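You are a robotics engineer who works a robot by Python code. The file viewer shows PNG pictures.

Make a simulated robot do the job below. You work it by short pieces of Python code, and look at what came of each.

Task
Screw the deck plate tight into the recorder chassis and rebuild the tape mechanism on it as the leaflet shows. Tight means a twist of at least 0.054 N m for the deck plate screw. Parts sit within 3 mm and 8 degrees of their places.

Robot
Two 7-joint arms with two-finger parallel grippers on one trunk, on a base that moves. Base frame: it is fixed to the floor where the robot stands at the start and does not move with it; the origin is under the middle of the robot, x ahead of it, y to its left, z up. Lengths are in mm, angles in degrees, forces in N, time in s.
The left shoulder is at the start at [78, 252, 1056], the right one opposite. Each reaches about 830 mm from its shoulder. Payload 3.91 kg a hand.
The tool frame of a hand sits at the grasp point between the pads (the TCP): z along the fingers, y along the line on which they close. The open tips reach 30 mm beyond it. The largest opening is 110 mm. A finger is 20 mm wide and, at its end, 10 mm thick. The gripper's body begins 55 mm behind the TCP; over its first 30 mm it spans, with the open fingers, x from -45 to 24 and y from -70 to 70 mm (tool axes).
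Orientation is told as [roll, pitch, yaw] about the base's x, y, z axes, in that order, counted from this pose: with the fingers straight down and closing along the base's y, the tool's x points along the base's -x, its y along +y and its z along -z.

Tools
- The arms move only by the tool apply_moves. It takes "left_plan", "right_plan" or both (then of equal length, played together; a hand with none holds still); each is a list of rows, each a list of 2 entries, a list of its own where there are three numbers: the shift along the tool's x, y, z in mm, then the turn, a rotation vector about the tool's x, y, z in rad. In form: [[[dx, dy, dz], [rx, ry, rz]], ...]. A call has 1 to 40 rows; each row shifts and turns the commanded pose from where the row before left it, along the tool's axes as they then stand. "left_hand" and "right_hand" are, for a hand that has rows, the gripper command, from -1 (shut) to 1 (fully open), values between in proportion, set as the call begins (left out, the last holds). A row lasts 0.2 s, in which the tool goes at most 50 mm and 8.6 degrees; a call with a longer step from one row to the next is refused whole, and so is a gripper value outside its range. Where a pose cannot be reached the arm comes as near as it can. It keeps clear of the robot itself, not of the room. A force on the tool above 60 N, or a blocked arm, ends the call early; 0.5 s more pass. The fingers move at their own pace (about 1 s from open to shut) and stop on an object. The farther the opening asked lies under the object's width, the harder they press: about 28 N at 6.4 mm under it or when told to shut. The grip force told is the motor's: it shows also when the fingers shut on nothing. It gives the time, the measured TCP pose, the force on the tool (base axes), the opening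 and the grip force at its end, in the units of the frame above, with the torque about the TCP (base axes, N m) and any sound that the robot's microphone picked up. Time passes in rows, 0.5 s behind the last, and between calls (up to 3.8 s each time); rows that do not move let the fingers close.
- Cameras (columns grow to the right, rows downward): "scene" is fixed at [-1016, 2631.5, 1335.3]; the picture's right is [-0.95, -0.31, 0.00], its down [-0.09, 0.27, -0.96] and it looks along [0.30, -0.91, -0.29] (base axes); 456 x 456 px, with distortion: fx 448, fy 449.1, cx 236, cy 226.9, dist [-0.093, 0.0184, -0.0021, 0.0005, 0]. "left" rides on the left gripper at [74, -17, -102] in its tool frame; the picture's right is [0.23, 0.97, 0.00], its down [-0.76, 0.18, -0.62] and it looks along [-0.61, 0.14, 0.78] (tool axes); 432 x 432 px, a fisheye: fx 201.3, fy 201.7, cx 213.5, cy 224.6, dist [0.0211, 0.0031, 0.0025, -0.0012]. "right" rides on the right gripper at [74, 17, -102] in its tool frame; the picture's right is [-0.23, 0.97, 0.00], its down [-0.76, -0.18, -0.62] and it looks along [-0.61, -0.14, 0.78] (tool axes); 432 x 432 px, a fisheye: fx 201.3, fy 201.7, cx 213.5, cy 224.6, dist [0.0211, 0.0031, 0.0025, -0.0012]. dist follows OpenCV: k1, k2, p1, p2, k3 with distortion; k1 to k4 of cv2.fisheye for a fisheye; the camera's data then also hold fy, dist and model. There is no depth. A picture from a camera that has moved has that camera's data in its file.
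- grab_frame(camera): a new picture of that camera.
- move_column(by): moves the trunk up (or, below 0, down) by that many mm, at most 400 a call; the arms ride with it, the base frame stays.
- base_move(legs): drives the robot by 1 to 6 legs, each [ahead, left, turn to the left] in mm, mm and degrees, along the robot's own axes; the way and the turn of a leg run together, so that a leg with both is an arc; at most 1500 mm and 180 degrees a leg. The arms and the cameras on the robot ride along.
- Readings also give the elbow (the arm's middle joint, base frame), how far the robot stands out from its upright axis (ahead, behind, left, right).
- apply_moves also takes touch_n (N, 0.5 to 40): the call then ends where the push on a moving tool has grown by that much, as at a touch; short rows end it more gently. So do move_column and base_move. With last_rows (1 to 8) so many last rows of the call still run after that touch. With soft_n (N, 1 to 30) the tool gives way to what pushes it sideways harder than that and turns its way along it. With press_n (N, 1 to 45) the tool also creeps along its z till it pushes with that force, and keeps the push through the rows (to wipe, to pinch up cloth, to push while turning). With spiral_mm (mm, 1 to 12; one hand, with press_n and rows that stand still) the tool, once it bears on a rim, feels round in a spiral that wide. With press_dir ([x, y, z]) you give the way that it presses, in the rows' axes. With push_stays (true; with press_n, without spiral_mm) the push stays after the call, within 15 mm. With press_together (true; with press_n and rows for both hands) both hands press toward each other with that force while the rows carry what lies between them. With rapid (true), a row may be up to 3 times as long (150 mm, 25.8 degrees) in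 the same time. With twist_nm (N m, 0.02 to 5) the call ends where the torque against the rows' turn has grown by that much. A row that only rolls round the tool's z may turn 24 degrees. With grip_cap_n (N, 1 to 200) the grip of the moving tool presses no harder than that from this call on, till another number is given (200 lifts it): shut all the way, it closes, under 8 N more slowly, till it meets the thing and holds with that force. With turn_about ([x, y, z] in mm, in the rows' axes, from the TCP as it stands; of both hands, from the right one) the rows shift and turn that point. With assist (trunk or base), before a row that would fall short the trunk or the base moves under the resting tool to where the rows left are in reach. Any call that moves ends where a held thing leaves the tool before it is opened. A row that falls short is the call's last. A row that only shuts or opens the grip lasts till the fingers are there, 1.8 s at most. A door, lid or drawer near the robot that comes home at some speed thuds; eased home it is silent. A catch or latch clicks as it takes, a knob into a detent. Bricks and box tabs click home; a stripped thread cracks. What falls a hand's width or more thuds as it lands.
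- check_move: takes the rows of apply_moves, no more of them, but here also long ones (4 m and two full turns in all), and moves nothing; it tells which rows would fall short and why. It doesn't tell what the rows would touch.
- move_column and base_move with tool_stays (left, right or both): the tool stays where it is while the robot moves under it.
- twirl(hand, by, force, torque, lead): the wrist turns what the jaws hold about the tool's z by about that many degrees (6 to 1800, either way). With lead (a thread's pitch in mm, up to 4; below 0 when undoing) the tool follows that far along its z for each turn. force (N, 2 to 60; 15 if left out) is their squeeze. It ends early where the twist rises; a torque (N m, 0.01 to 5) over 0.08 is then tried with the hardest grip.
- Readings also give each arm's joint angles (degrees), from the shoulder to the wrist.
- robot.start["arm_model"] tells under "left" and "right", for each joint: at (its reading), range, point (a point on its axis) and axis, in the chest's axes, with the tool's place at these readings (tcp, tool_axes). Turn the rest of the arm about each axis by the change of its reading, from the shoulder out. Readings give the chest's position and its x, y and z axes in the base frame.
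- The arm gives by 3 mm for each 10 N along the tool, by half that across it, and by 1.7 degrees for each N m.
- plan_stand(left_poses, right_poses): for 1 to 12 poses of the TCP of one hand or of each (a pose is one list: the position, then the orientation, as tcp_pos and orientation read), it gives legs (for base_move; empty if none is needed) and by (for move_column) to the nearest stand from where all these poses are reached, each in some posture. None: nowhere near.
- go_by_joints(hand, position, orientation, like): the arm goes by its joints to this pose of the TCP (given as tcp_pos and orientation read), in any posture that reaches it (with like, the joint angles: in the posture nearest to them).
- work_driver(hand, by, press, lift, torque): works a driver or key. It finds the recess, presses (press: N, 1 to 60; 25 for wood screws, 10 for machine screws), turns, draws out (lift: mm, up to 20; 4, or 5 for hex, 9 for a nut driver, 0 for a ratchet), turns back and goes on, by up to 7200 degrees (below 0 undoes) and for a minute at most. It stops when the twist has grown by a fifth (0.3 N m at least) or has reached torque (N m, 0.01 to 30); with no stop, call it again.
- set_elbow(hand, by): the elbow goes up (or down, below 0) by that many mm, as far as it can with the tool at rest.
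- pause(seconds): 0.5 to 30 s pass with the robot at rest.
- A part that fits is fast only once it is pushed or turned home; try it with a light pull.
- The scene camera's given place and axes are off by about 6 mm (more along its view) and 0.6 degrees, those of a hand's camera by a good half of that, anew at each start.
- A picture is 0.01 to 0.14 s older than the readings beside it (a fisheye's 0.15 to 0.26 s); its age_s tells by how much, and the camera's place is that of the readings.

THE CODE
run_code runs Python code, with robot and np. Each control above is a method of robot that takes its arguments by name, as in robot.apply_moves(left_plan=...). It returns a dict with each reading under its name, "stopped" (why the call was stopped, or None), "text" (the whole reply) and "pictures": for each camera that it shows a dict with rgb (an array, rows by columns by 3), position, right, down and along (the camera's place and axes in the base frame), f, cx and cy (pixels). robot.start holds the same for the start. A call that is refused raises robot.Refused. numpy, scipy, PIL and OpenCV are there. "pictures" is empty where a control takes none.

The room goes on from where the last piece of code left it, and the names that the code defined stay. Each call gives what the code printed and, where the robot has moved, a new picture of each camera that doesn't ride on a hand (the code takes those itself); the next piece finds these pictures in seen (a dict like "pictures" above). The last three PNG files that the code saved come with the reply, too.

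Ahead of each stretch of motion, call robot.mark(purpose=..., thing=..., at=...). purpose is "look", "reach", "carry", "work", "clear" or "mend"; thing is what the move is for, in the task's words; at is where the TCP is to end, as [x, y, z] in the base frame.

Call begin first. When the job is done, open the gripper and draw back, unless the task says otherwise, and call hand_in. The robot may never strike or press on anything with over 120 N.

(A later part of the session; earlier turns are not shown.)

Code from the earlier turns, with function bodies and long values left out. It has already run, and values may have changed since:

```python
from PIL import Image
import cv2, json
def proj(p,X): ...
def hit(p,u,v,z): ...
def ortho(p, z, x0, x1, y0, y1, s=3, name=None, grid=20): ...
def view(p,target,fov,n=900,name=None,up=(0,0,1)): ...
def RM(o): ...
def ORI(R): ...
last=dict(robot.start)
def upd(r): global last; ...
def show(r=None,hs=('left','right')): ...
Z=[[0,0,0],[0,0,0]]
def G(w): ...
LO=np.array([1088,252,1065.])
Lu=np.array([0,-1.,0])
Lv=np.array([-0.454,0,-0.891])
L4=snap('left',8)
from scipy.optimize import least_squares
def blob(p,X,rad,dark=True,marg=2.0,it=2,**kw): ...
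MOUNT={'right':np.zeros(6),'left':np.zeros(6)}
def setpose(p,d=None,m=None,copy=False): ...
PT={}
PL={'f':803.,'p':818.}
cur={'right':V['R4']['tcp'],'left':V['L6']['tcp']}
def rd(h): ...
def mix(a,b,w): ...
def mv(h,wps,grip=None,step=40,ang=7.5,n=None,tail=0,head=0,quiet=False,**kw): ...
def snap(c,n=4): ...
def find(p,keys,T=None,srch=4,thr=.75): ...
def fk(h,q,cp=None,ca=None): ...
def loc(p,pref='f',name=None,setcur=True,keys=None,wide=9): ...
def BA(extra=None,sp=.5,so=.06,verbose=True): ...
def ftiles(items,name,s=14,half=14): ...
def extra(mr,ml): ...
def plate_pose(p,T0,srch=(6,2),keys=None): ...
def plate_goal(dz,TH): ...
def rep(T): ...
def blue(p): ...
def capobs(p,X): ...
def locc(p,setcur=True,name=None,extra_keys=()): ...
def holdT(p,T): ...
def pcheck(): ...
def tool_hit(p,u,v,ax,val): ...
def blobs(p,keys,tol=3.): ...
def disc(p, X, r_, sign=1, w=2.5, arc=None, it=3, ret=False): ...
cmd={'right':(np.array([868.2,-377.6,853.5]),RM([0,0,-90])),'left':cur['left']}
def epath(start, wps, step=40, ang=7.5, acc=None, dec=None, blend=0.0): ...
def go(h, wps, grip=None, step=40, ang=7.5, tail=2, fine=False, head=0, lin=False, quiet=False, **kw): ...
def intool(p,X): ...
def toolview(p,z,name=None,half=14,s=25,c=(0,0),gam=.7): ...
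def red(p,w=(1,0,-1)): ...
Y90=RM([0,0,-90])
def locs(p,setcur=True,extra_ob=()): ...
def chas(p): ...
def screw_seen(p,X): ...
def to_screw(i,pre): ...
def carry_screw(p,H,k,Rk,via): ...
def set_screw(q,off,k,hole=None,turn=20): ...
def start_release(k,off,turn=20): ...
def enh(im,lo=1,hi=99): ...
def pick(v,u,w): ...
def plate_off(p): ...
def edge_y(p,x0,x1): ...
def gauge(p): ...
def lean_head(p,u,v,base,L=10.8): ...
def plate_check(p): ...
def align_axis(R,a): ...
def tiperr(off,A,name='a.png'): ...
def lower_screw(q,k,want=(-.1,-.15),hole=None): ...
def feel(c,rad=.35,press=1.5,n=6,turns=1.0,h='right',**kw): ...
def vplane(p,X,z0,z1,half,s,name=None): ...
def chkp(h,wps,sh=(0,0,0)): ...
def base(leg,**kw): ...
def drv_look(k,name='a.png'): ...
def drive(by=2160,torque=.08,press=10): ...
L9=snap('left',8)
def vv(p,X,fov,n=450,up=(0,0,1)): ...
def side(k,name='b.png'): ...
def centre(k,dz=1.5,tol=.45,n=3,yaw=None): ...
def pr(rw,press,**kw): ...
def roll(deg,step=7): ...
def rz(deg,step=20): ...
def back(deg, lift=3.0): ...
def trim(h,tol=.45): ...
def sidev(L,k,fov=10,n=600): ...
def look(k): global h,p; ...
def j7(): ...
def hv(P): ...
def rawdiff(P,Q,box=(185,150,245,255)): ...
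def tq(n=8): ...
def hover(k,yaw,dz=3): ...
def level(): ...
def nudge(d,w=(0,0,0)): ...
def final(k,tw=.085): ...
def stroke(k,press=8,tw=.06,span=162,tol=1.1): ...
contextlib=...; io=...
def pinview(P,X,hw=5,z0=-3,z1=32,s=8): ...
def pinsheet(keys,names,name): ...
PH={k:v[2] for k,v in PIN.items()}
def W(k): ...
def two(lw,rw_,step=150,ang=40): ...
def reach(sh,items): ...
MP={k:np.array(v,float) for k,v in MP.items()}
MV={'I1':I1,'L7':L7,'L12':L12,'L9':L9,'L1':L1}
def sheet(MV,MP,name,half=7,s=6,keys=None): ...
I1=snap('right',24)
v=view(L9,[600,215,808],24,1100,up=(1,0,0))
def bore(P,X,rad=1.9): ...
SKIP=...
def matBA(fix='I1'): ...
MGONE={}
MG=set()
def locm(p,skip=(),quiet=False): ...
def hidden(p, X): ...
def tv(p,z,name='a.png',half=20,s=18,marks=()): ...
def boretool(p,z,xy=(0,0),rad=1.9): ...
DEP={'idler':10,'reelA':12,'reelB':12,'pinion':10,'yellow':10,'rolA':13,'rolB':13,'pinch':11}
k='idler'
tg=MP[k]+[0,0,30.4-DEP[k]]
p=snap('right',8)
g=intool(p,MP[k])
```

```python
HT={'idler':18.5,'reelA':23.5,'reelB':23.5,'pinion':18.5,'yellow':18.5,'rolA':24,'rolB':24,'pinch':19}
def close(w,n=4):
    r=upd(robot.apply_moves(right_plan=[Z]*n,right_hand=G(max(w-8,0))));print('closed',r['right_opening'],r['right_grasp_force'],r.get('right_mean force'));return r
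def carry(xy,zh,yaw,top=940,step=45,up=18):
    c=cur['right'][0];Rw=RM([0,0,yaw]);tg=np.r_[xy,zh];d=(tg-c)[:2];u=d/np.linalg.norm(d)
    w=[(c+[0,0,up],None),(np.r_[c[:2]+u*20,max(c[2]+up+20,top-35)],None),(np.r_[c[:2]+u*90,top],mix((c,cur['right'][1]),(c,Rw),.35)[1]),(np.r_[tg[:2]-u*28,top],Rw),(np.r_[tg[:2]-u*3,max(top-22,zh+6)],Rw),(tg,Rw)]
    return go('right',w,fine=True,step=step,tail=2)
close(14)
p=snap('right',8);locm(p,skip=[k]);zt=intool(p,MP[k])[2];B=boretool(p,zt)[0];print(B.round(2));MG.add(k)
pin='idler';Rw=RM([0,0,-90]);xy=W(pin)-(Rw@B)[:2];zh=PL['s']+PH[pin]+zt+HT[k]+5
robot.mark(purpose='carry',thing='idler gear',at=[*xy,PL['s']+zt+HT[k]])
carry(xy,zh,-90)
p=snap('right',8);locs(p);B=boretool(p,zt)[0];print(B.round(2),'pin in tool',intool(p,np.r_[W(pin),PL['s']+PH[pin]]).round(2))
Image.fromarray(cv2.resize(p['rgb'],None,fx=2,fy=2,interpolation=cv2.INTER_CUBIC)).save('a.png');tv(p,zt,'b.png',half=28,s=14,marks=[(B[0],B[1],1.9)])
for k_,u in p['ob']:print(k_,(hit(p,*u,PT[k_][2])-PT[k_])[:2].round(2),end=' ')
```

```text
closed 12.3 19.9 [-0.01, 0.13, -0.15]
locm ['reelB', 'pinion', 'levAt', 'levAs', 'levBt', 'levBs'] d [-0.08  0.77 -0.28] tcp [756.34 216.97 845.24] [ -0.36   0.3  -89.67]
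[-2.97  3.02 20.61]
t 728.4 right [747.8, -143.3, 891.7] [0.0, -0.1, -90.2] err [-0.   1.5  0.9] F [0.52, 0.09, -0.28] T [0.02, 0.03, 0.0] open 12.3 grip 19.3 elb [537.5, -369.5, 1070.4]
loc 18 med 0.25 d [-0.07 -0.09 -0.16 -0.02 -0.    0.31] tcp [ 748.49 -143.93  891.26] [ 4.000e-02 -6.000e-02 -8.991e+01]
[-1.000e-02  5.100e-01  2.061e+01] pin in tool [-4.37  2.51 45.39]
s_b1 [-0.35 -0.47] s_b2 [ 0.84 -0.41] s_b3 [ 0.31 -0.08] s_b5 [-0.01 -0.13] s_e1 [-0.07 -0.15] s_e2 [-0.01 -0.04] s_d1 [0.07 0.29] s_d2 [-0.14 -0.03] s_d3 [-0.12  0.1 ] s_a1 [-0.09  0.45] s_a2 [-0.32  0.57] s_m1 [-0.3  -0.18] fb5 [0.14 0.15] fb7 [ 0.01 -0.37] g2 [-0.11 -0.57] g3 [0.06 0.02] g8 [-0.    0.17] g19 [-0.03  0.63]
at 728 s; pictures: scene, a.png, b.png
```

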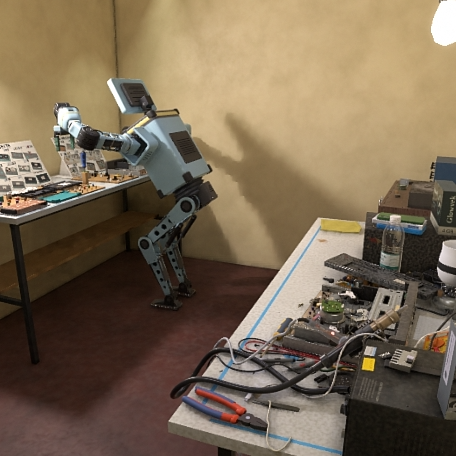

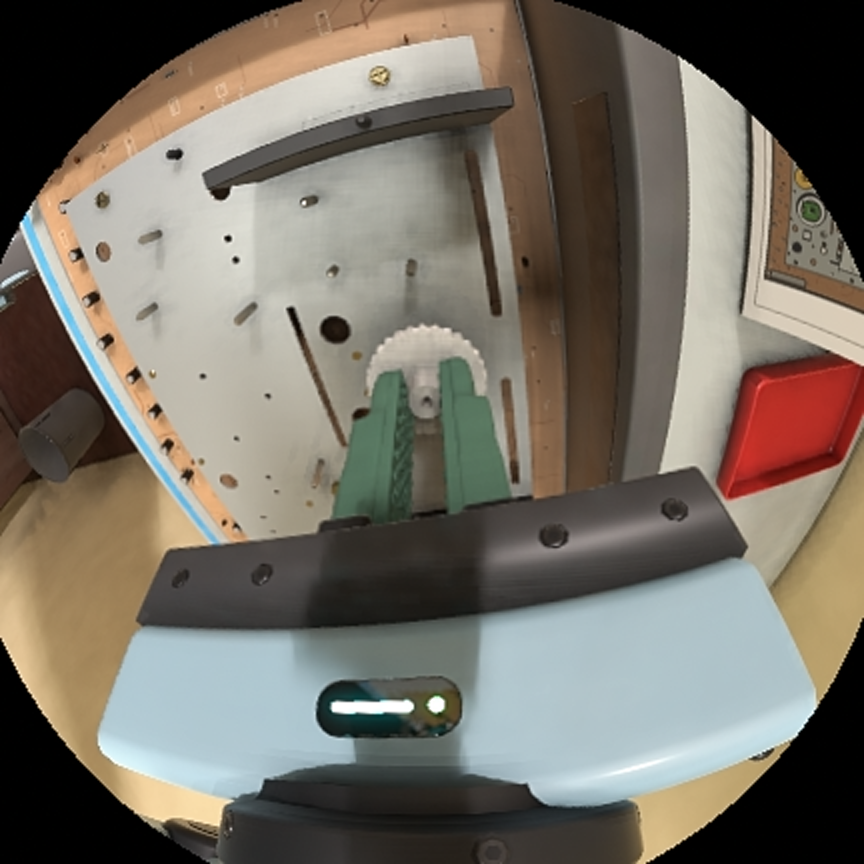

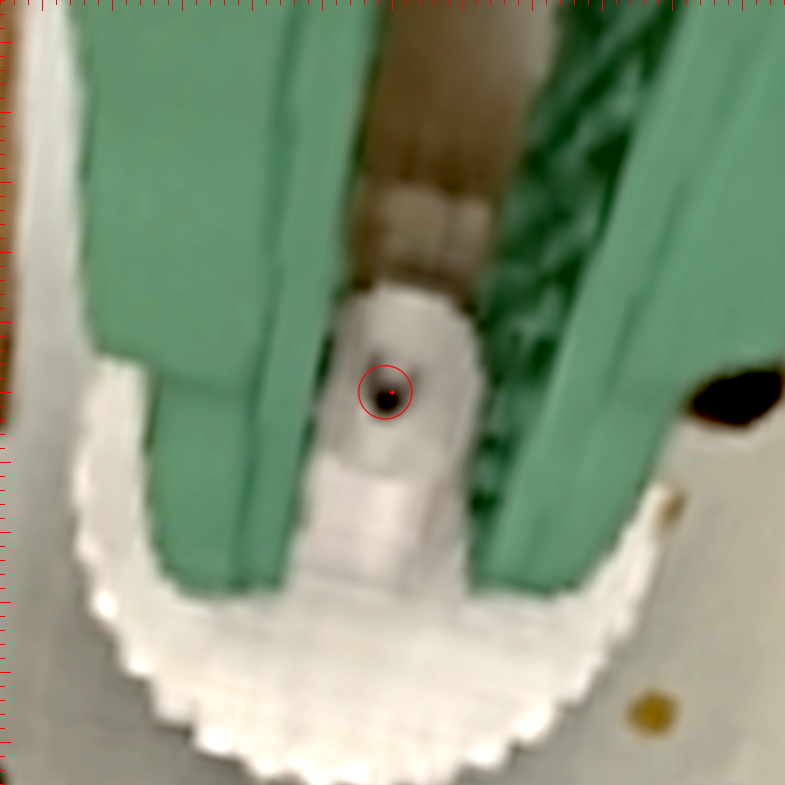

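```python
def off(pin,B,p): 
    X=intool(p,np.r_[W(pin),PL['s']+PH.get(pin,0)]);return X[:2]-np.array(B[:2]),X[2]
def lookp(n=8):
    global p
    p=snap('right',n)
    with contextlib.redirect_stdout(io.StringIO()):locs(p)
    return p
def aim(pin,B,zb,gap=2.,tol=.6,n=2):
    for i in range(n+1):
        e,z=off(pin,B,p);m=np.linalg.norm(e);print('  off',e.round(2),'gap %.1f'%(z-zb),'n',len(p.get('ob',[])))
        if m<tol+.2*i or i==n:break
        e2=e*max(.6,(m-.45)/m);t,R=cur['right']
        go('right',[(t+R@np.r_[e2,max(0,z-zb-gap)*.7],None)],fine=True,step=3,tail=2,quiet=True);lookp()
    return e,z-zb
def sink(dz,e=(0,0),touch=4,step=2.5):
    n=int(np.ceil(dz/step));e=np.array(e)*.5
    rw=[[[float(e[0]),float(e[1]),dz/n],[0,0,0]]]+[[[0,0,dz/n],[0,0,0]]]*(n-1)+[Z]
    r=upd(robot.apply_moves(right_plan=rw,touch_n=touch));show(r,('right',));cmd['right']=cur['right']=rd('right');return r
def seat(zb):
    upd(robot.pause(seconds=.5));lookp();g=p['tcp'][0][2]-zb-PL['s'];print('  bottom above plate %.2f'%g,'F',last['right_mean force']);return g
B=np.array([-.6,0,zt]);zb=zt+HT[k]
e,gap=aim(pin,B,zb)
sink(gap+PH[pin]+1,e);g=seat(zb);print(off(pin,B,p))
```

```text
off [-3.77  2.51] gap 6.3 n 18
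  off [0.19 0.32] gap 3.2 n 17
t 732.0 stopped: stopped in row 9 (right hand): the force on the tool changed by as much as was asked; the commanded pose now lies on the row's line, as far along as the tool got
  right [748.8, -148.1, 869.8] [0.2, 0.1, -90.1] F [0.8, -0.3, -0.1] T [0.02, 0.02, 0.01] open 12.3 grip 18.9
  bottom above plate -0.19 F [0.64, 0.24, 0.26]
(array([-0.21304615,  0.09607852]), np.float64(23.41813160813554))
at 732 s; pictures: scene
```

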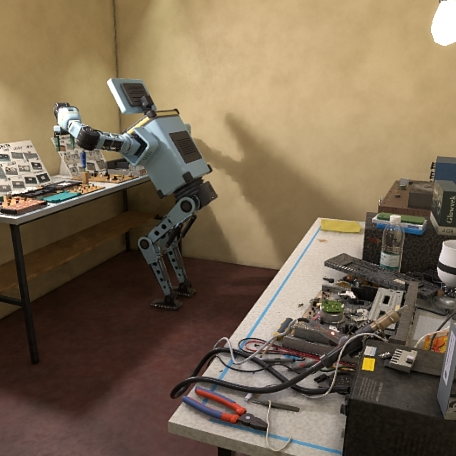

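```python
robot.mark(purpose='work',thing='idler gear',at=list(cur['right'][0]))
def home(zb,f=12):
    r=pr([Z]*5,f);return seat(zb)
def pull(zb,d=1.5):
    r=upd(robot.apply_moves(right_plan=[[[0,0,-d/2],[0,0,0]]]*2+[Z]*3));cmd['right']=cur['right']=rd('right');print('  pull F',r['right_mean force'])
    ex=[l for l in r['text'].split('\n') if not l.startswith(('time','left_','right_','trunk','robot x','stands','chest','right joints allow','left joints allow','stopped'))]
    if ex:print('  ',ex)
    lookp();print('  bottom above plate %.2f'%(p['tcp'][0][2]-zb-PL['s']));return r['right_mean force'][2]
home(zb);fz=pull(zb)
```

```text
t 733.6 stopped: None
  right [748.8, -148.1, 869.6] [0.4, 0.2, -90.1] F [-1.3, -2.2, 12.8] T [0.0, 0.05, 0.04] open 12.3 grip 18.9
  mean [-0.96, -1.17, 10.21] j7 -38.0
  bottom above plate -0.57 F [-1.3, -1.92, 12.59]
  pull F [-0.88, -1.1, 8.12]
  bottom above plate -0.67
at 735 s; pictures: scene
```

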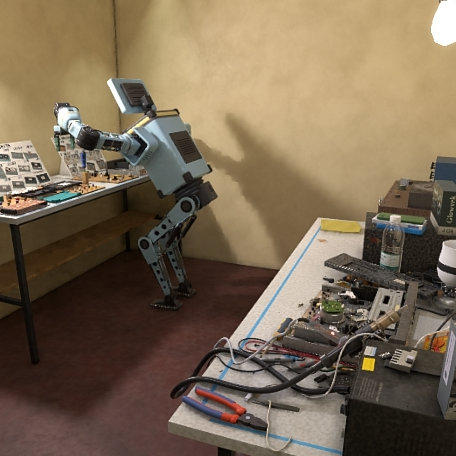

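```python
fz=pull(zb,3.7)
```

```text
pull F [0.45, 0.52, 0.05]
  bottom above plate -0.47
at 736 s; pictures: scene
```

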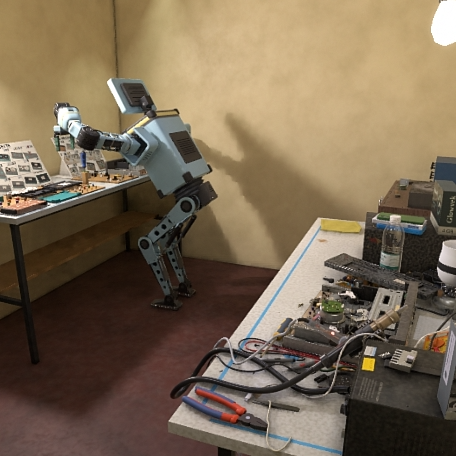

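```python
fz=pull(zb,1.6)
```

```text
pull F [0.05, 2.04, -1.09]
  bottom above plate 1.36
at 737 s; pictures: scene
```

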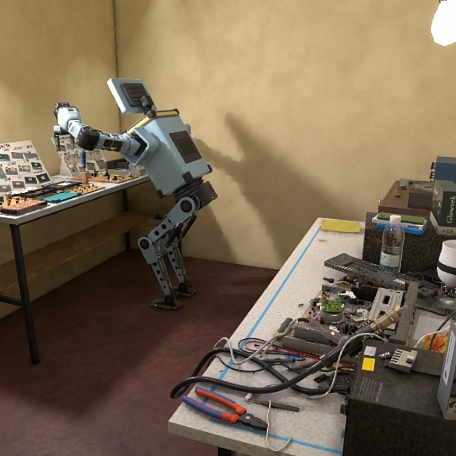

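```python
sink(3,touch=3,step=1)
def leave(k2,w2,yaw2,wrel,top=935,gap=12,name='',X=None):
    X=MP[k2] if X is None else np.array(X,float)
    c=cur['right'][0];tg=X+[0,0,30.4+gap];Rw=RM([0,0,yaw2]);d=(tg-c)[:2];u=d/np.linalg.norm(d)
    robot.mark(purpose='clear',thing=THING,at=list(c+[0,0,30]))
    go('right',[(c+[0,0,32],None)],grip=G(wrel),head=2,step=25,tail=0,quiet=True)
    robot.mark(purpose='reach',thing=name,at=list(tg))
    R0=cmd['right'][1];top=max(top,cmd['right'][0][2])
    return go('right',[(np.r_[c[:2]+u*20,top],mix((c,R0),(c,Rw),.1)[1]),(np.r_[tg[:2]-u*110,top],mix((c,R0),(c,Rw),.8)[1]),(np.r_[tg[:2]-u*12,tg[2]+18],Rw),(tg,Rw)],grip=G(w2),step=45,tail=2)
def down(k,dep,yaw,X=None,skip=()):
    global p,g
    X=MP[k] if X is None else X
    p=snap('right',8);locm(p,skip);print('  hover',intool(p,X).round(2))
    tg=X+[0,0,30.4-dep];Rw=RM([0,0,yaw]);c=cur['right'][0]
    go('right',[(np.r_[tg[:2],X[2]+30.4+2],Rw),(tg,Rw)],fine=True,step=12,tail=2,quiet=True)
    p=snap('right',8);locm(p,skip);g=intool(p,X);print('  at grip',g.round(2),boretool(p,g[2],g[:2]),'F',last['right_mean force']);tv(p,g[2],half=28,s=14,marks=[(g[0],g[1],1.9)])
THING='idler gear';k='reelA'
leave(k,32,-90,24,name='reel table');THING='reel table'
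MV['I2']=snap('right',8);SKIP['I2']=[kk for kk in MP if hidden(MV['I2'],MP[kk]) or kk in MG or kk[0]=='h' or np.linalg.norm(proj(MV['I2'],MP[kk][None])[0]-[213,224])>205]
matBA()
down(k,12,-90)
```

```text
t 738.4 stopped: None
  right [749.5, -146.3, 871.2] [0.2, 0.2, -90.2] F [-0.4, 0.3, 2.0] T [0.03, -0.06, 0.0] open 12.2 grip 19.7
t 743.4 right [766.6, 121.2, 868.6] [0.0, -0.2, -89.9] err [ 0.3 -1.  -2.8] F [-0.12, 0.36, 0.07] T [0.02, 0.0, 0.02] open 32.3 grip 0.1 elb [677.4, -173.5, 1065.6]
idler [757.1  216.13 824.87] 5
reelA [766.34 121.79 830.  ] 5
reelB [635.99 215.64 830.16] 5
pinion [690.13 209.63 825.05] 6
yellow [686.99 104.39 825.3 ] 5
rolA [807.7 125.9 830.6] 5
rolB [620.15 147.47 831.06] 5
pinch [853.78 158.48 825.76] 5
levAt [636.04 264.28 823.98] 5
levAs [665.84 262.7  812.33] 5
levBt [589.71 215.63 824.09] 4
levBs [592.53 245.38 811.64] 4
I1 [-0.1  -0.55 -0.21  0.   -0.01  0.04]
L7 [ 0.48 -0.57  0.49 -0.01  0.   -0.01]
L12 [-0.19 -0.33  0.17 -0.01  0.    0.01]
L9 [ 0.48  0.66 -0.06  0.01 -0.02  0.01]
L1 [-0.59  0.47 -0.    0.02  0.03 -0.01]
I2 [-0.07  0.34 -0.36  0.    0.02 -0.02]
[-0.28  0.23 -1.45 -0.31 -0.04  0.02] rms px 0.08584873076615254
locm ['reelA', 'reelB', 'pinion', 'yellow', 'rolA', 'rolB', 'pinch'] d [-0.07  0.34 -0.34] tcp [767.26 120.86 867.78] [ 2.00e-02 -1.60e-01 -8.99e+01]
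  hover [ 1.04 -0.93 37.78]
locm ['reelA', 'pinion', 'yellow', 'rolA', 'rolB', 'pinch'] d [-0.    0.57  1.07] tcp [765.49 121.06 848.04] [-1.000e-02 -1.400e-01 -8.993e+01]
  at grip [ 0.78  0.85 18.04] (array([ 0.68962816,  0.77528336, 18.038264  ]), np.float32(4.439882)) F [0.28, -0.13, -0.1]
at 745 s; pictures: scene, a.png
```

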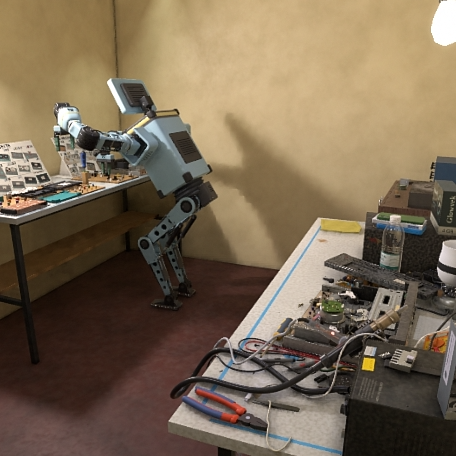

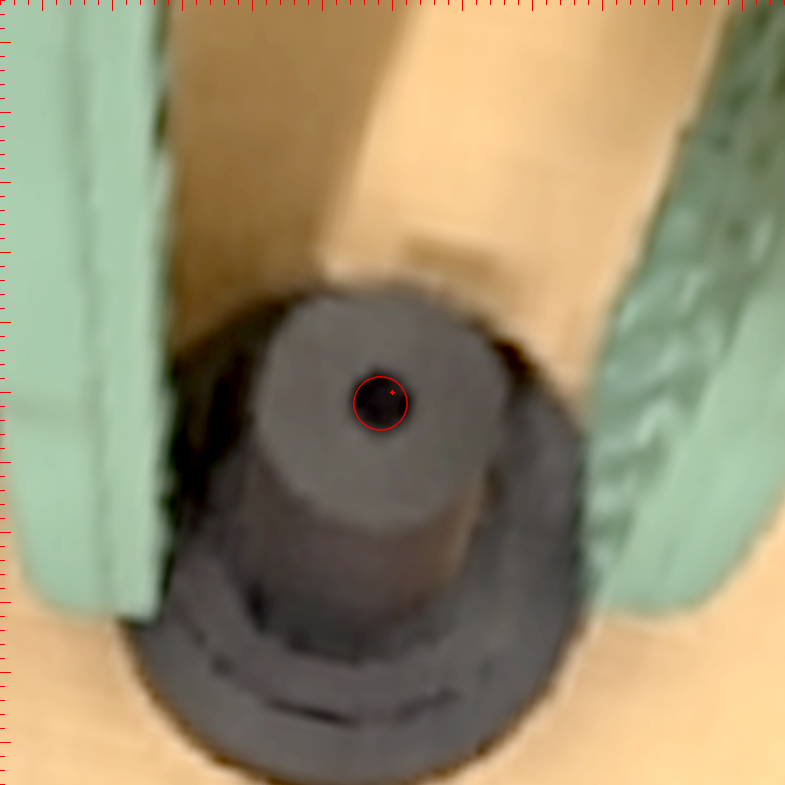

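```python
HT.update(idler=18.6,pinion=18.6,yellow=18.8,reelA=23.7,reelB=23.7,rolA=24.4,rolB=24.6,pinch=19.5)
def grab(k,w,pin,yaw,top=940):
    global B,zb,zt
    zt=g[2];close(w);MG.add(k)
    q_=snap('right',8);b=boretool(q_,zt,(g[0],0));B=np.array([g[0],0,zt]);print('  bore after closing',b)
    if b is not None and np.linalg.norm(b[0]-B)<1 and 3.3<b[1]<5:B=b[0]
    zb=zt+HT[k];Rw=RM([0,0,yaw]);xy=W(pin)-(Rw@B)[:2];zh=PL['s']+PH[pin]+zb+5
    robot.mark(purpose='carry',thing=THING,at=[*xy,PL['s']+zb])
    carry(xy,zh,yaw,top=max(top,zb+893));lookp();print('  bore now',boretool(p,zt,B[:2]),'B',B.round(2))
    Image.fromarray(cv2.resize(p['rgb'],None,fx=2,fy=2,interpolation=cv2.INTER_CUBIC)).save('a.png')
def put(pin):
    e,gap=aim(pin,B,zb)
    sink(gap+PH[pin]+1.5,e);gg=seat(zb);print(off(pin,B,p));return gg
pin='reelR';grab(k,17,pin,-90);gg=put(pin)
Image.fromarray(cv2.resize(p['rgb'],None,fx=2,fy=2,interpolation=cv2.INTER_CUBIC)).save('b.png')
```

```text
closed 16.8 23.4 [-0.37, -0.07, 0.21]
  bore after closing (array([ 0.78344731,  0.13812015, 18.0383124 ]), np.float32(4.4775023))
t 749.6 right [748.2, -193.0, 896.0] [0.1, 0.0, -90.0] err [-1.6 -0.5 -2.5] F [0.16, 0.13, -0.03] T [0.03, -0.02, -0.03] open 16.8 grip 22.8 elb [509.2, -388.7, 1067.1]
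  bore now (array([ 0.89590796, -0.04219184, 18.03832062]), np.float32(4.3936706)) B [ 0.78  0.14 18.04]
  off [-1.91  0.  ] gap 4.2 n 14
  off [-0.5  -0.56] gap 2.5 n 14
t 753.2 stopped: stopped in row 11 (right hand): the force on the tool changed by as much as was asked; the commanded pose now lies on the row's line, as far along as the tool got
  right [750.0, -193.7, 872.7] [0.1, 0.0, -90.0] F [-0.1, 0.4, 0.6] T [-0.02, -0.02, 0.02] open 16.8 grip 23.5
  bottom above plate -0.14 F [0.57, 0.44, 0.15]
(array([-0.27721382, -0.34340073]), np.float64(23.1003018061728))
at 754 s; pictures: scene, a.png, b.png
```

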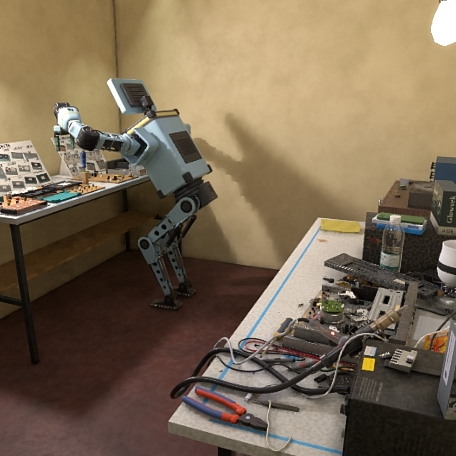

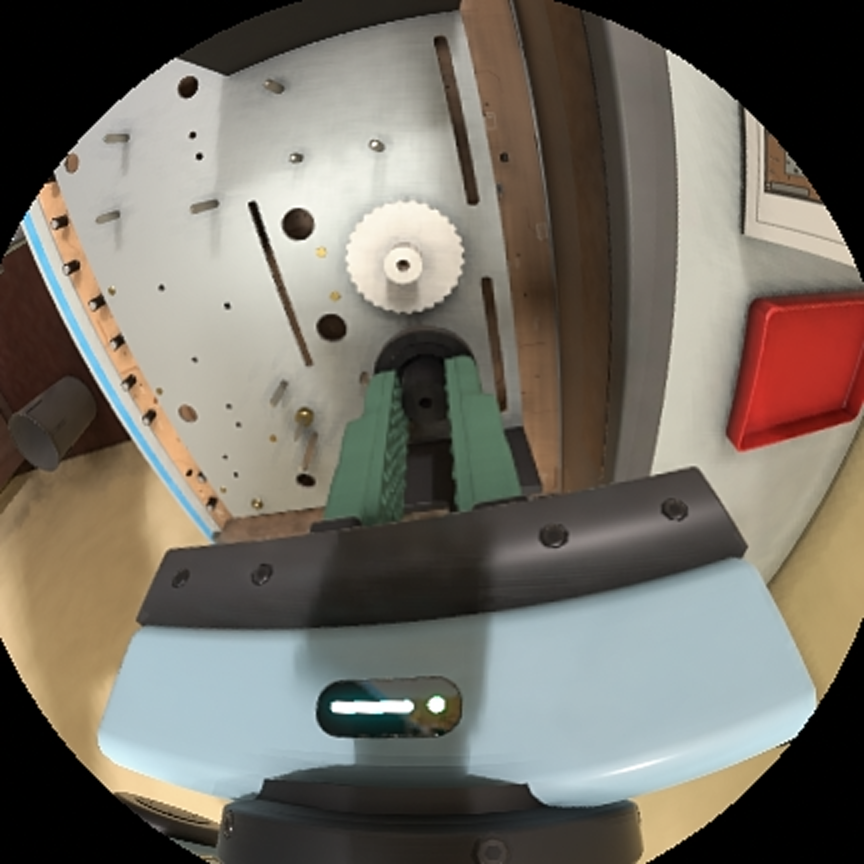

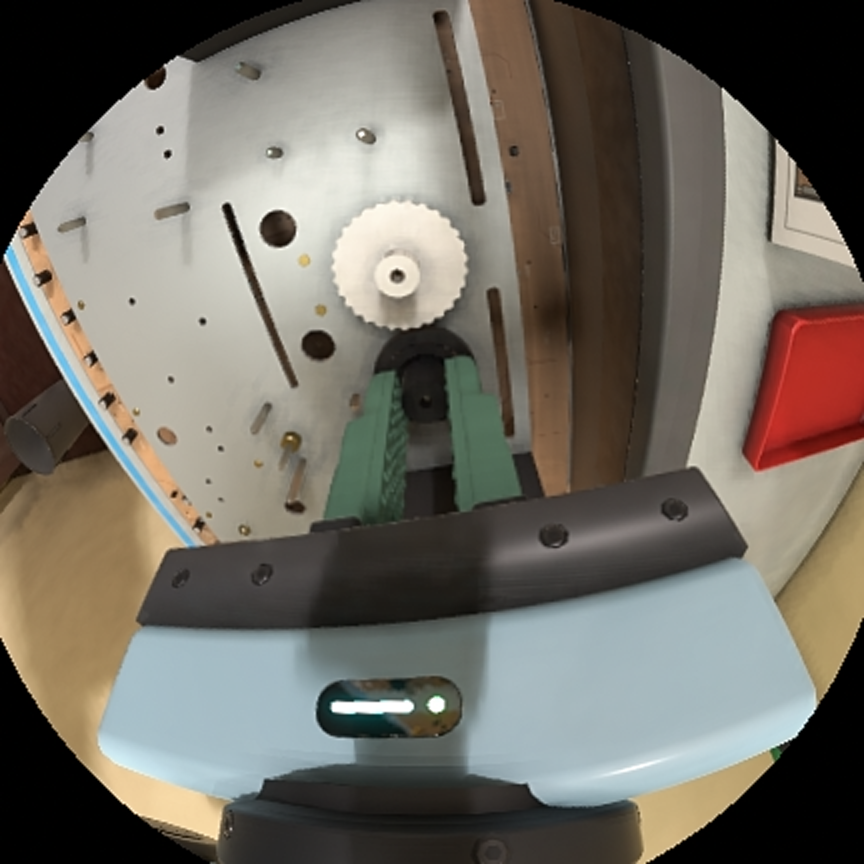

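```python
k='reelB'
leave(k,30,-90,27,name='reel table')
down(k,12,-90)
```

```text
t 759.1 right [633.7, 215.1, 872.0] [0.1, 0.0, -90.0] err [-2.3 -0.5 -0.6] F [-0.23, 0.19, -0.16] T [0.04, 0.02, -0.02] open 29.9 grip 0.1 elb [684.3, -89.8, 1071.4]
locm ['reelB', 'pinion', 'pinch', 'levAt', 'levAs', 'levBt', 'levBs'] d [ 1.26 -0.1   0.14] tcp [635.6  214.31 871.7 ] [ 8.000e-02 -1.000e-02 -8.999e+01]
  hover [ 1.33  0.33 41.54]
locm ['reelB', 'pinion', 'pinch', 'levAt', 'levAs', 'levBt', 'levBs'] d [ 0.72  0.4  -0.03] tcp [636.47 216.53 849.27] [ 1.000e-01  4.000e-02 -9.002e+01]
  at grip [-0.9  -0.51 19.11] (array([-0.85796998, -0.52624812, 19.10801446]), np.float32(4.471696)) F [0.33, 0.06, -0.06]
at 761 s; pictures: scene, a.png
```

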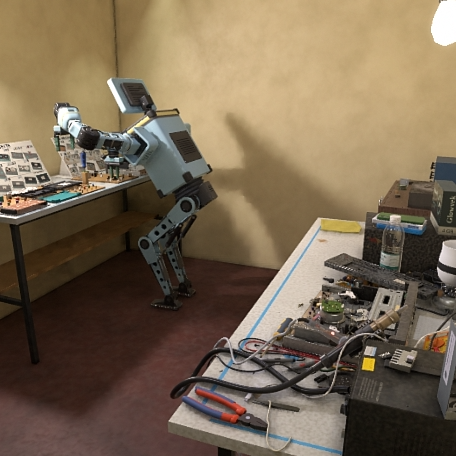

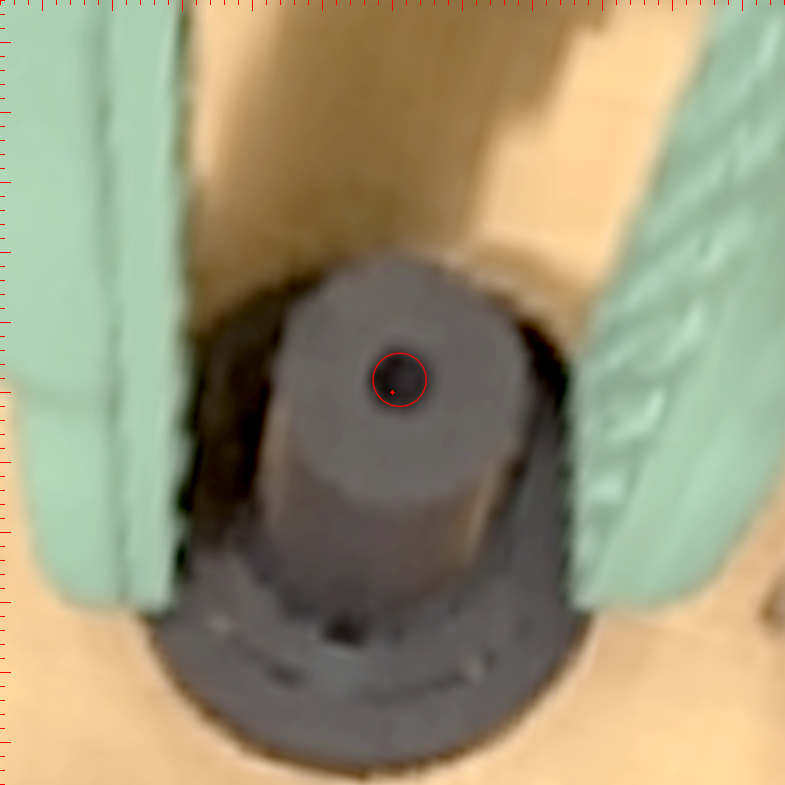

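```python
I3=p
pin='reelL';grab(k,17,pin,-90);gg=put(pin)
Image.fromarray(cv2.resize(p['rgb'],None,fx=2,fy=2,interpolation=cv2.INTER_CUBIC)).save('a.png')
v=view(I3,[650,263,812],26,900,up=(1,0,0));Image.fromarray(enh(v['rgb'])).save('b.png')
Image.fromarray(enh(view(L4,LO+np.array(Lu)*440+np.array(Lv)*80,26,900)['rgb'])).save('c.png')
```

```text
closed 16.8 19.6 [0.11, -0.12, -0.07]
  bore after closing (array([-1.32560491,  1.55430936, 19.10793896]), np.float32(3.4113295))
t 765.1 right [751.8, -101.3, 896.2] [0.1, 0.0, -90.0] err [ 0.3  0.8 -0.6] F [0.35, 0.19, 0.2] T [-0.01, 0.01, -0.01] open 16.8 grip 19.2 elb [565.2, -349.4, 1063.1]
  bore now (array([-0.60217505,  0.21592961, 19.10797467]), np.float32(4.128786)) B [-0.9   0.   19.11]
  off [-0.5   0.95] gap 4.4 n 20
  off [ 0.06 -0.26] gap 2.1 n 21
t 768.6 stopped: stopped in row 10 (right hand): the force on the tool changed by as much as was asked; the commanded pose now lies on the row's line, as far along as the tool got
  right [752.0, -102.2, 873.1] [0.1, 0.0, -90.0] F [-0.4, 0.9, 0.2] T [0.01, -0.01, 0.01] open 16.8 grip 19.7
  bottom above plate -0.88 F [0.0, -0.04, -0.09]
(array([ 0.09325805, -0.11507051]), np.float64(23.427867826749466))
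at 769 s; pictures: scene, a.png, b.png, c.png
```

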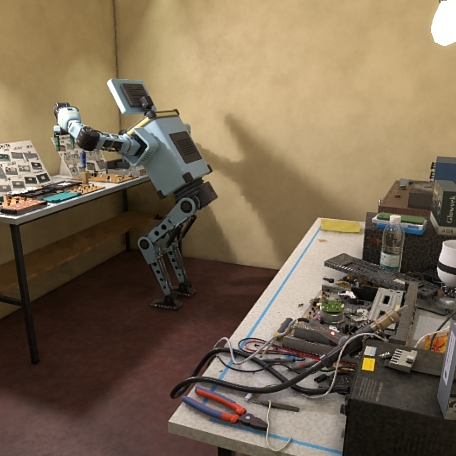

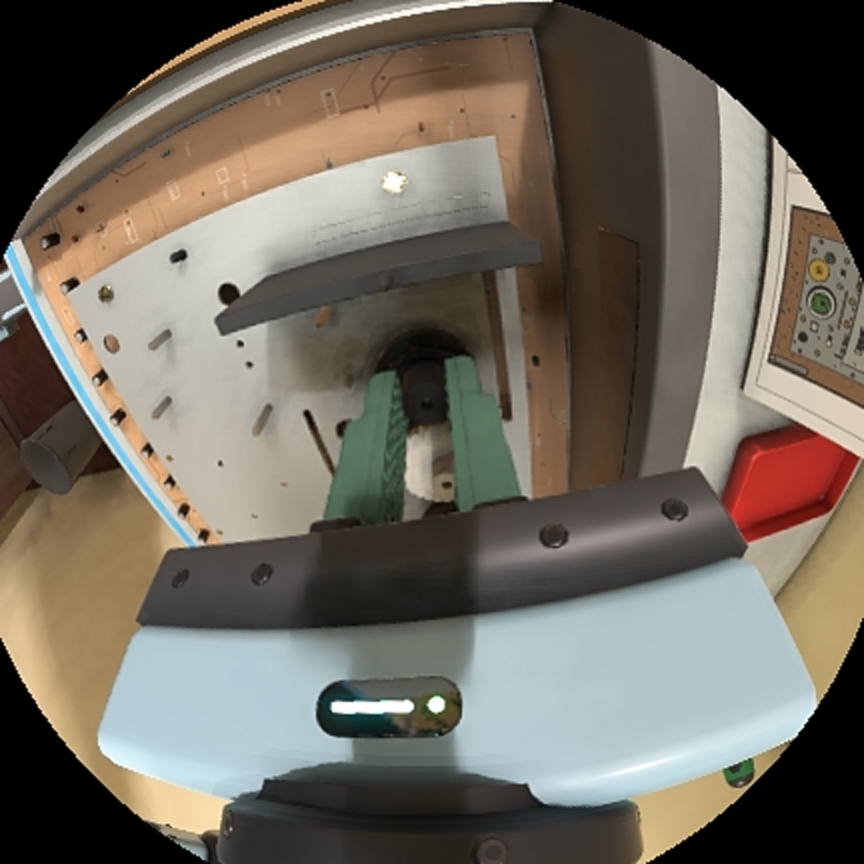

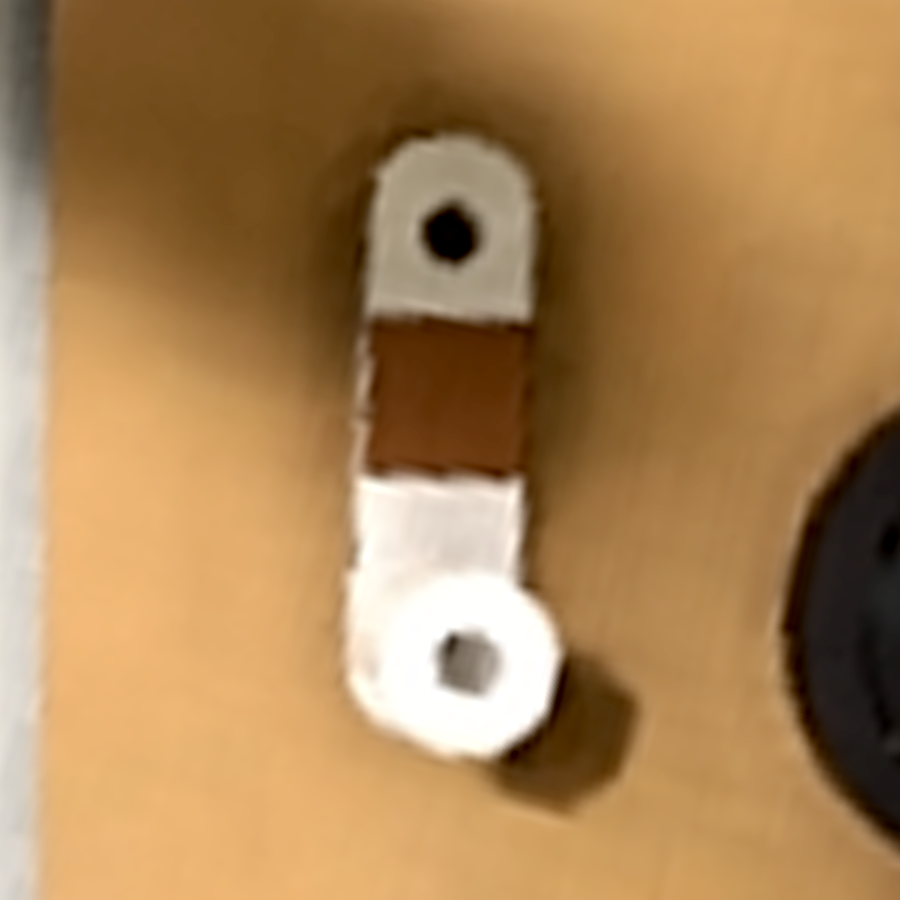

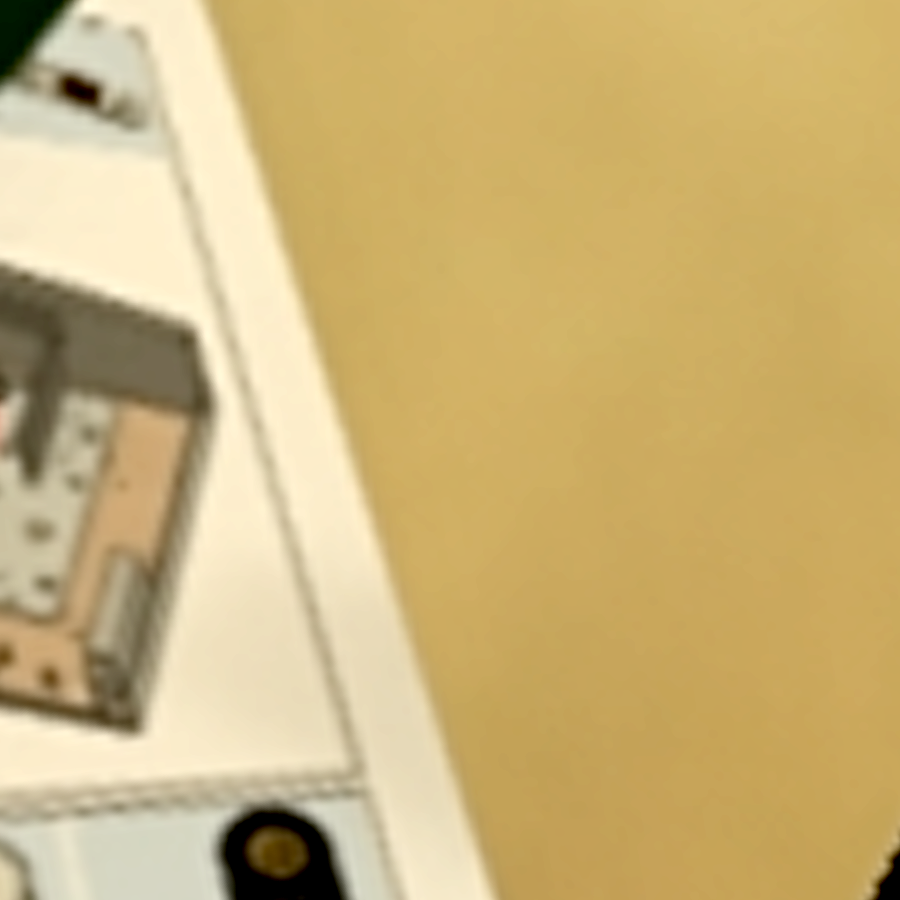

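```python
def levyaw(a,b):d=MP[b]-MP[a];return np.degrees(np.arctan2(-d[1],-d[0]))
k='levBt';yw=levyaw('levBt','levBs');print(yw)
leave(k,22,yw,27,name='brake lever');THING='brake lever'
p=snap('right',8);locm(p)
im,e=pinview(p,[598.3,221.3],hw=8,z0=-28,z1=-8,s=20);Image.fromarray(enh(im)).save('b.png')
ortho(p,806,570,630,160,280,9,'c.png')
```

```text
-95.40793321871692
t 774.3 right [591.6, 216.3, 865.8] [0.1, 0.0, -95.2] err [ 1.9  0.7 -0.7] F [0.37, 0.28, -0.28] T [-0.03, 0.03, -0.03] open 21.9 grip 0.2 elb [684.9, -77.5, 1066.6]
locm ['pinion', 'rolA', 'levAt', 'levAs', 'levBt', 'levBs'] d [ 0.68 -0.8   0.45] tcp [591.54 215.35 866.28] [ 9.000e-02  6.000e-02 -9.529e+01]
at 774 s; pictures: scene, b.png, c.png
```

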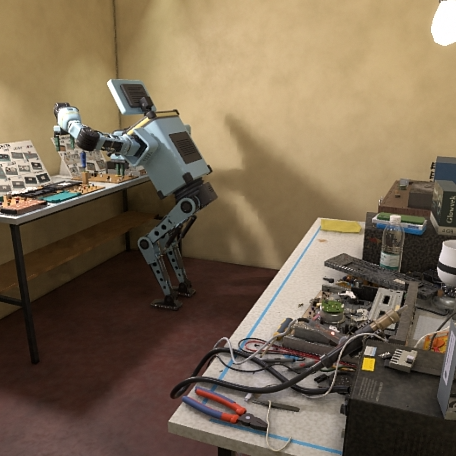

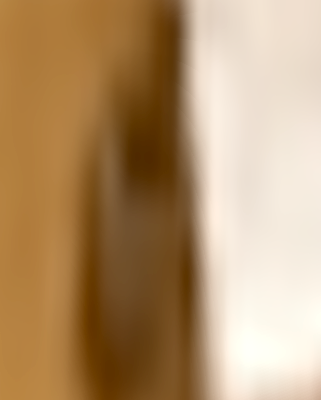

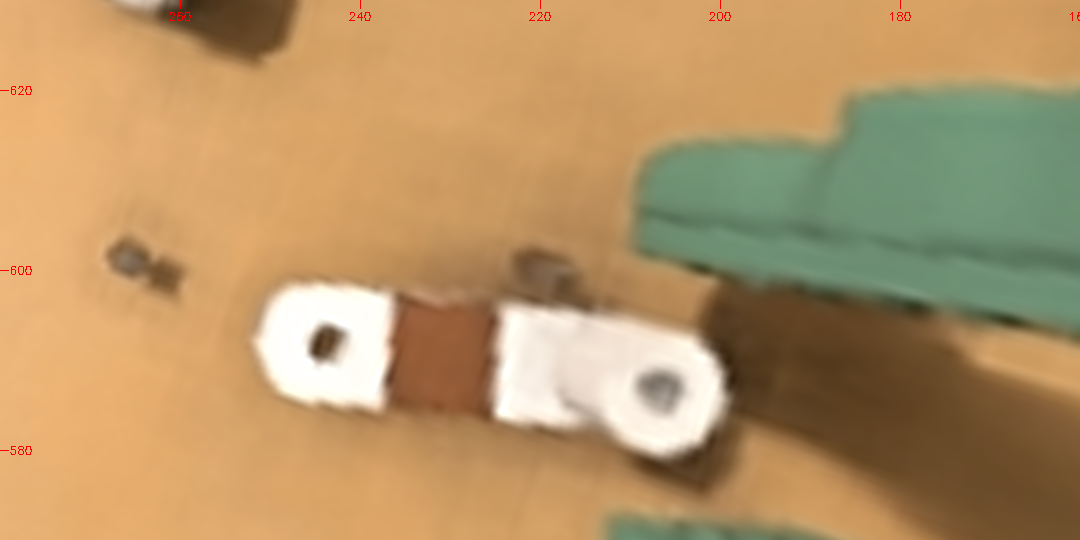

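```python
down(k,8.3,yw)
s_=intool(p,MP['levBs']);print(s_.round(2),boretool(p,s_[2],s_[:2]))
tv(p,g[2],half=36,s=11,marks=[(g[0],g[1],1.9)])
```

```text
locm ['pinion', 'rolA', 'levAt', 'levAs', 'levBt', 'levBs'] d [ 0.68 -0.81  0.44] tcp [591.54 215.34 866.27] [ 9.000e-02  6.000e-02 -9.529e+01]
  hover [ 0.08 -1.91 42.18]
locm ['pinion', 'levAt', 'levAs', 'levBt', 'levBs'] d [1.17 0.6  0.85] tcp [588.84 215.35 846.81] [ 1.300e-01  7.000e-02 -9.529e+01]
  at grip [ 0.33  0.79 22.72] (array([ 0.14033652,  0.82860325, 22.7245197 ]), np.float32(4.098016)) F [-0.5, -0.07, -0.39]
[30.2   0.82 35.21] (array([30.07978938,  1.04205897, 35.20975839]), np.float32(3.831872))
at 776 s; pictures: scene, a.png
```

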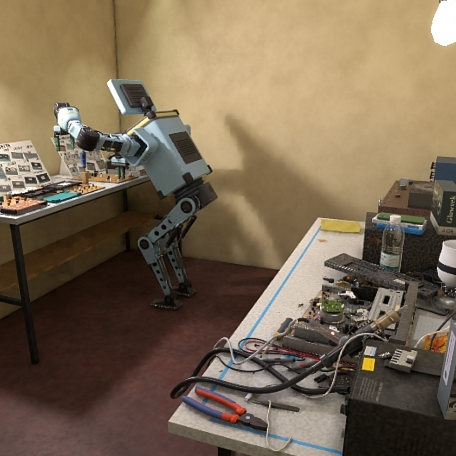

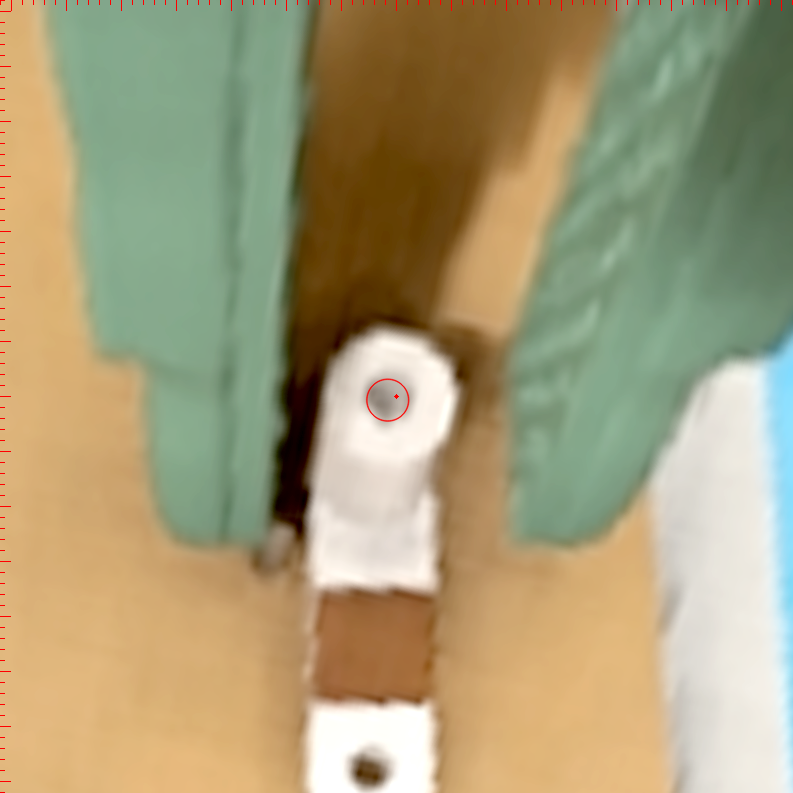

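```python
def levhand(q_,zt,B0,S0):
    b=boretool(q_,zt,B0[:2]);s=boretool(q_,zt+12.1,S0[:2]);print('  boss',b,'short',s)
    Bn=np.array([B0[0],0,zt])
    if b is not None and np.linalg.norm(b[0]-Bn)<1 and 3.3<b[1]<5:Bn=b[0]
    Sn=s[0];print('  len %.2f ang %.2f'%(np.linalg.norm((Sn-Bn)[:2]),np.degrees(np.arctan2(*(Sn-Bn)[1::-1]))))
    return Bn,Sn
zt=g[2];close(12.5);MG|={'levBt','levBs'}
p=snap('right',8);tv(p,zt+12.1,half=40,s=10)
B,S=levhand(p,zt,g,s_)
```

```text
closed 10.7 19.6 [-0.08, -0.26, 0.11]
  boss (array([-1.07969034,  2.30093423, 22.72463401]), np.float32(5.3387103)) short (array([30.15526143,  0.42019837, 34.82454502]), np.float32(3.7900531))
  len 29.82 ang 0.81
at 777 s; pictures: scene, a.png
```

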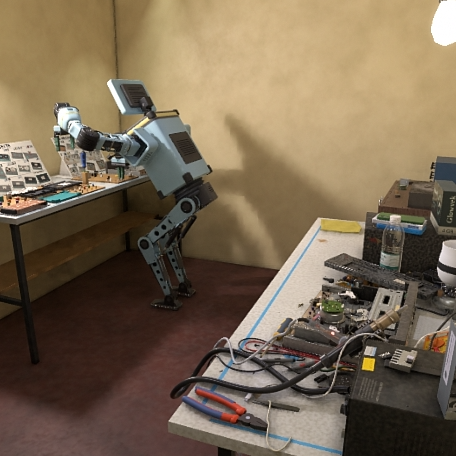

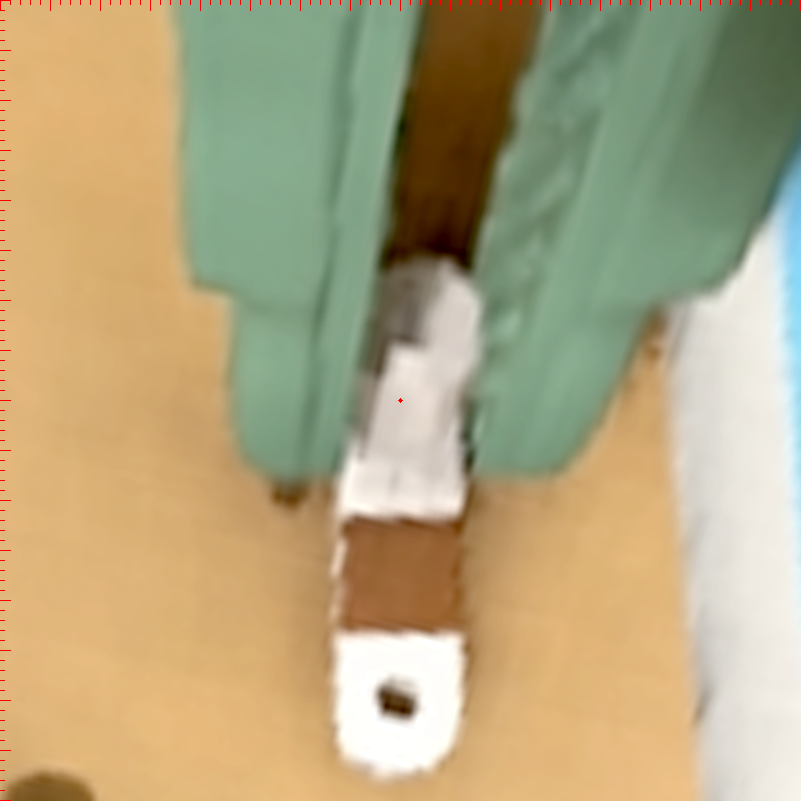

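```python
S[1]=.2;HT['levBt']=HT['levAt']=17.7
def levcarry(pin,pin2,yaw):
    global zb
    zb=zt+17.7;Rw=RM([0,0,yaw]);xy=W(pin)-(Rw@B)[:2];zh=PL['s']+PH[pin]+zb+5
    robot.mark(purpose='carry',thing=THING,at=[*xy,PL['s']+zb])
    carry(xy,zh,yaw,top=zb+895);lookp();print(boretool(p,zt+12.1,S[:2]),off(pin,B,p),off(pin2,S,p))
    Image.fromarray(cv2.resize(p['rgb'],None,fx=2,fy=2,interpolation=cv2.INTER_CUBIC)).save('a.png')
levcarry('levRo','levRi',-90.8)
```

```text
t 780.9 right [716.0, -228.3, 889.7] [-0.1, -0.1, -90.8] err [-1.8 -0.8  0.3] F [-0.01, -0.23, 0.06] T [0.03, 0.01, 0.01] open 10.7 grip 20.1 elb [465.5, -409.2, 1058.1]
(array([30.01241324,  0.20142135, 34.82466912]), np.float32(4.316696)) (array([0.71585407, 2.42228384]), np.float64(45.170004033794825)) (array([0.90366408, 2.42287041]), np.float64(51.626405174545766))
at 781 s; pictures: scene, a.png
```

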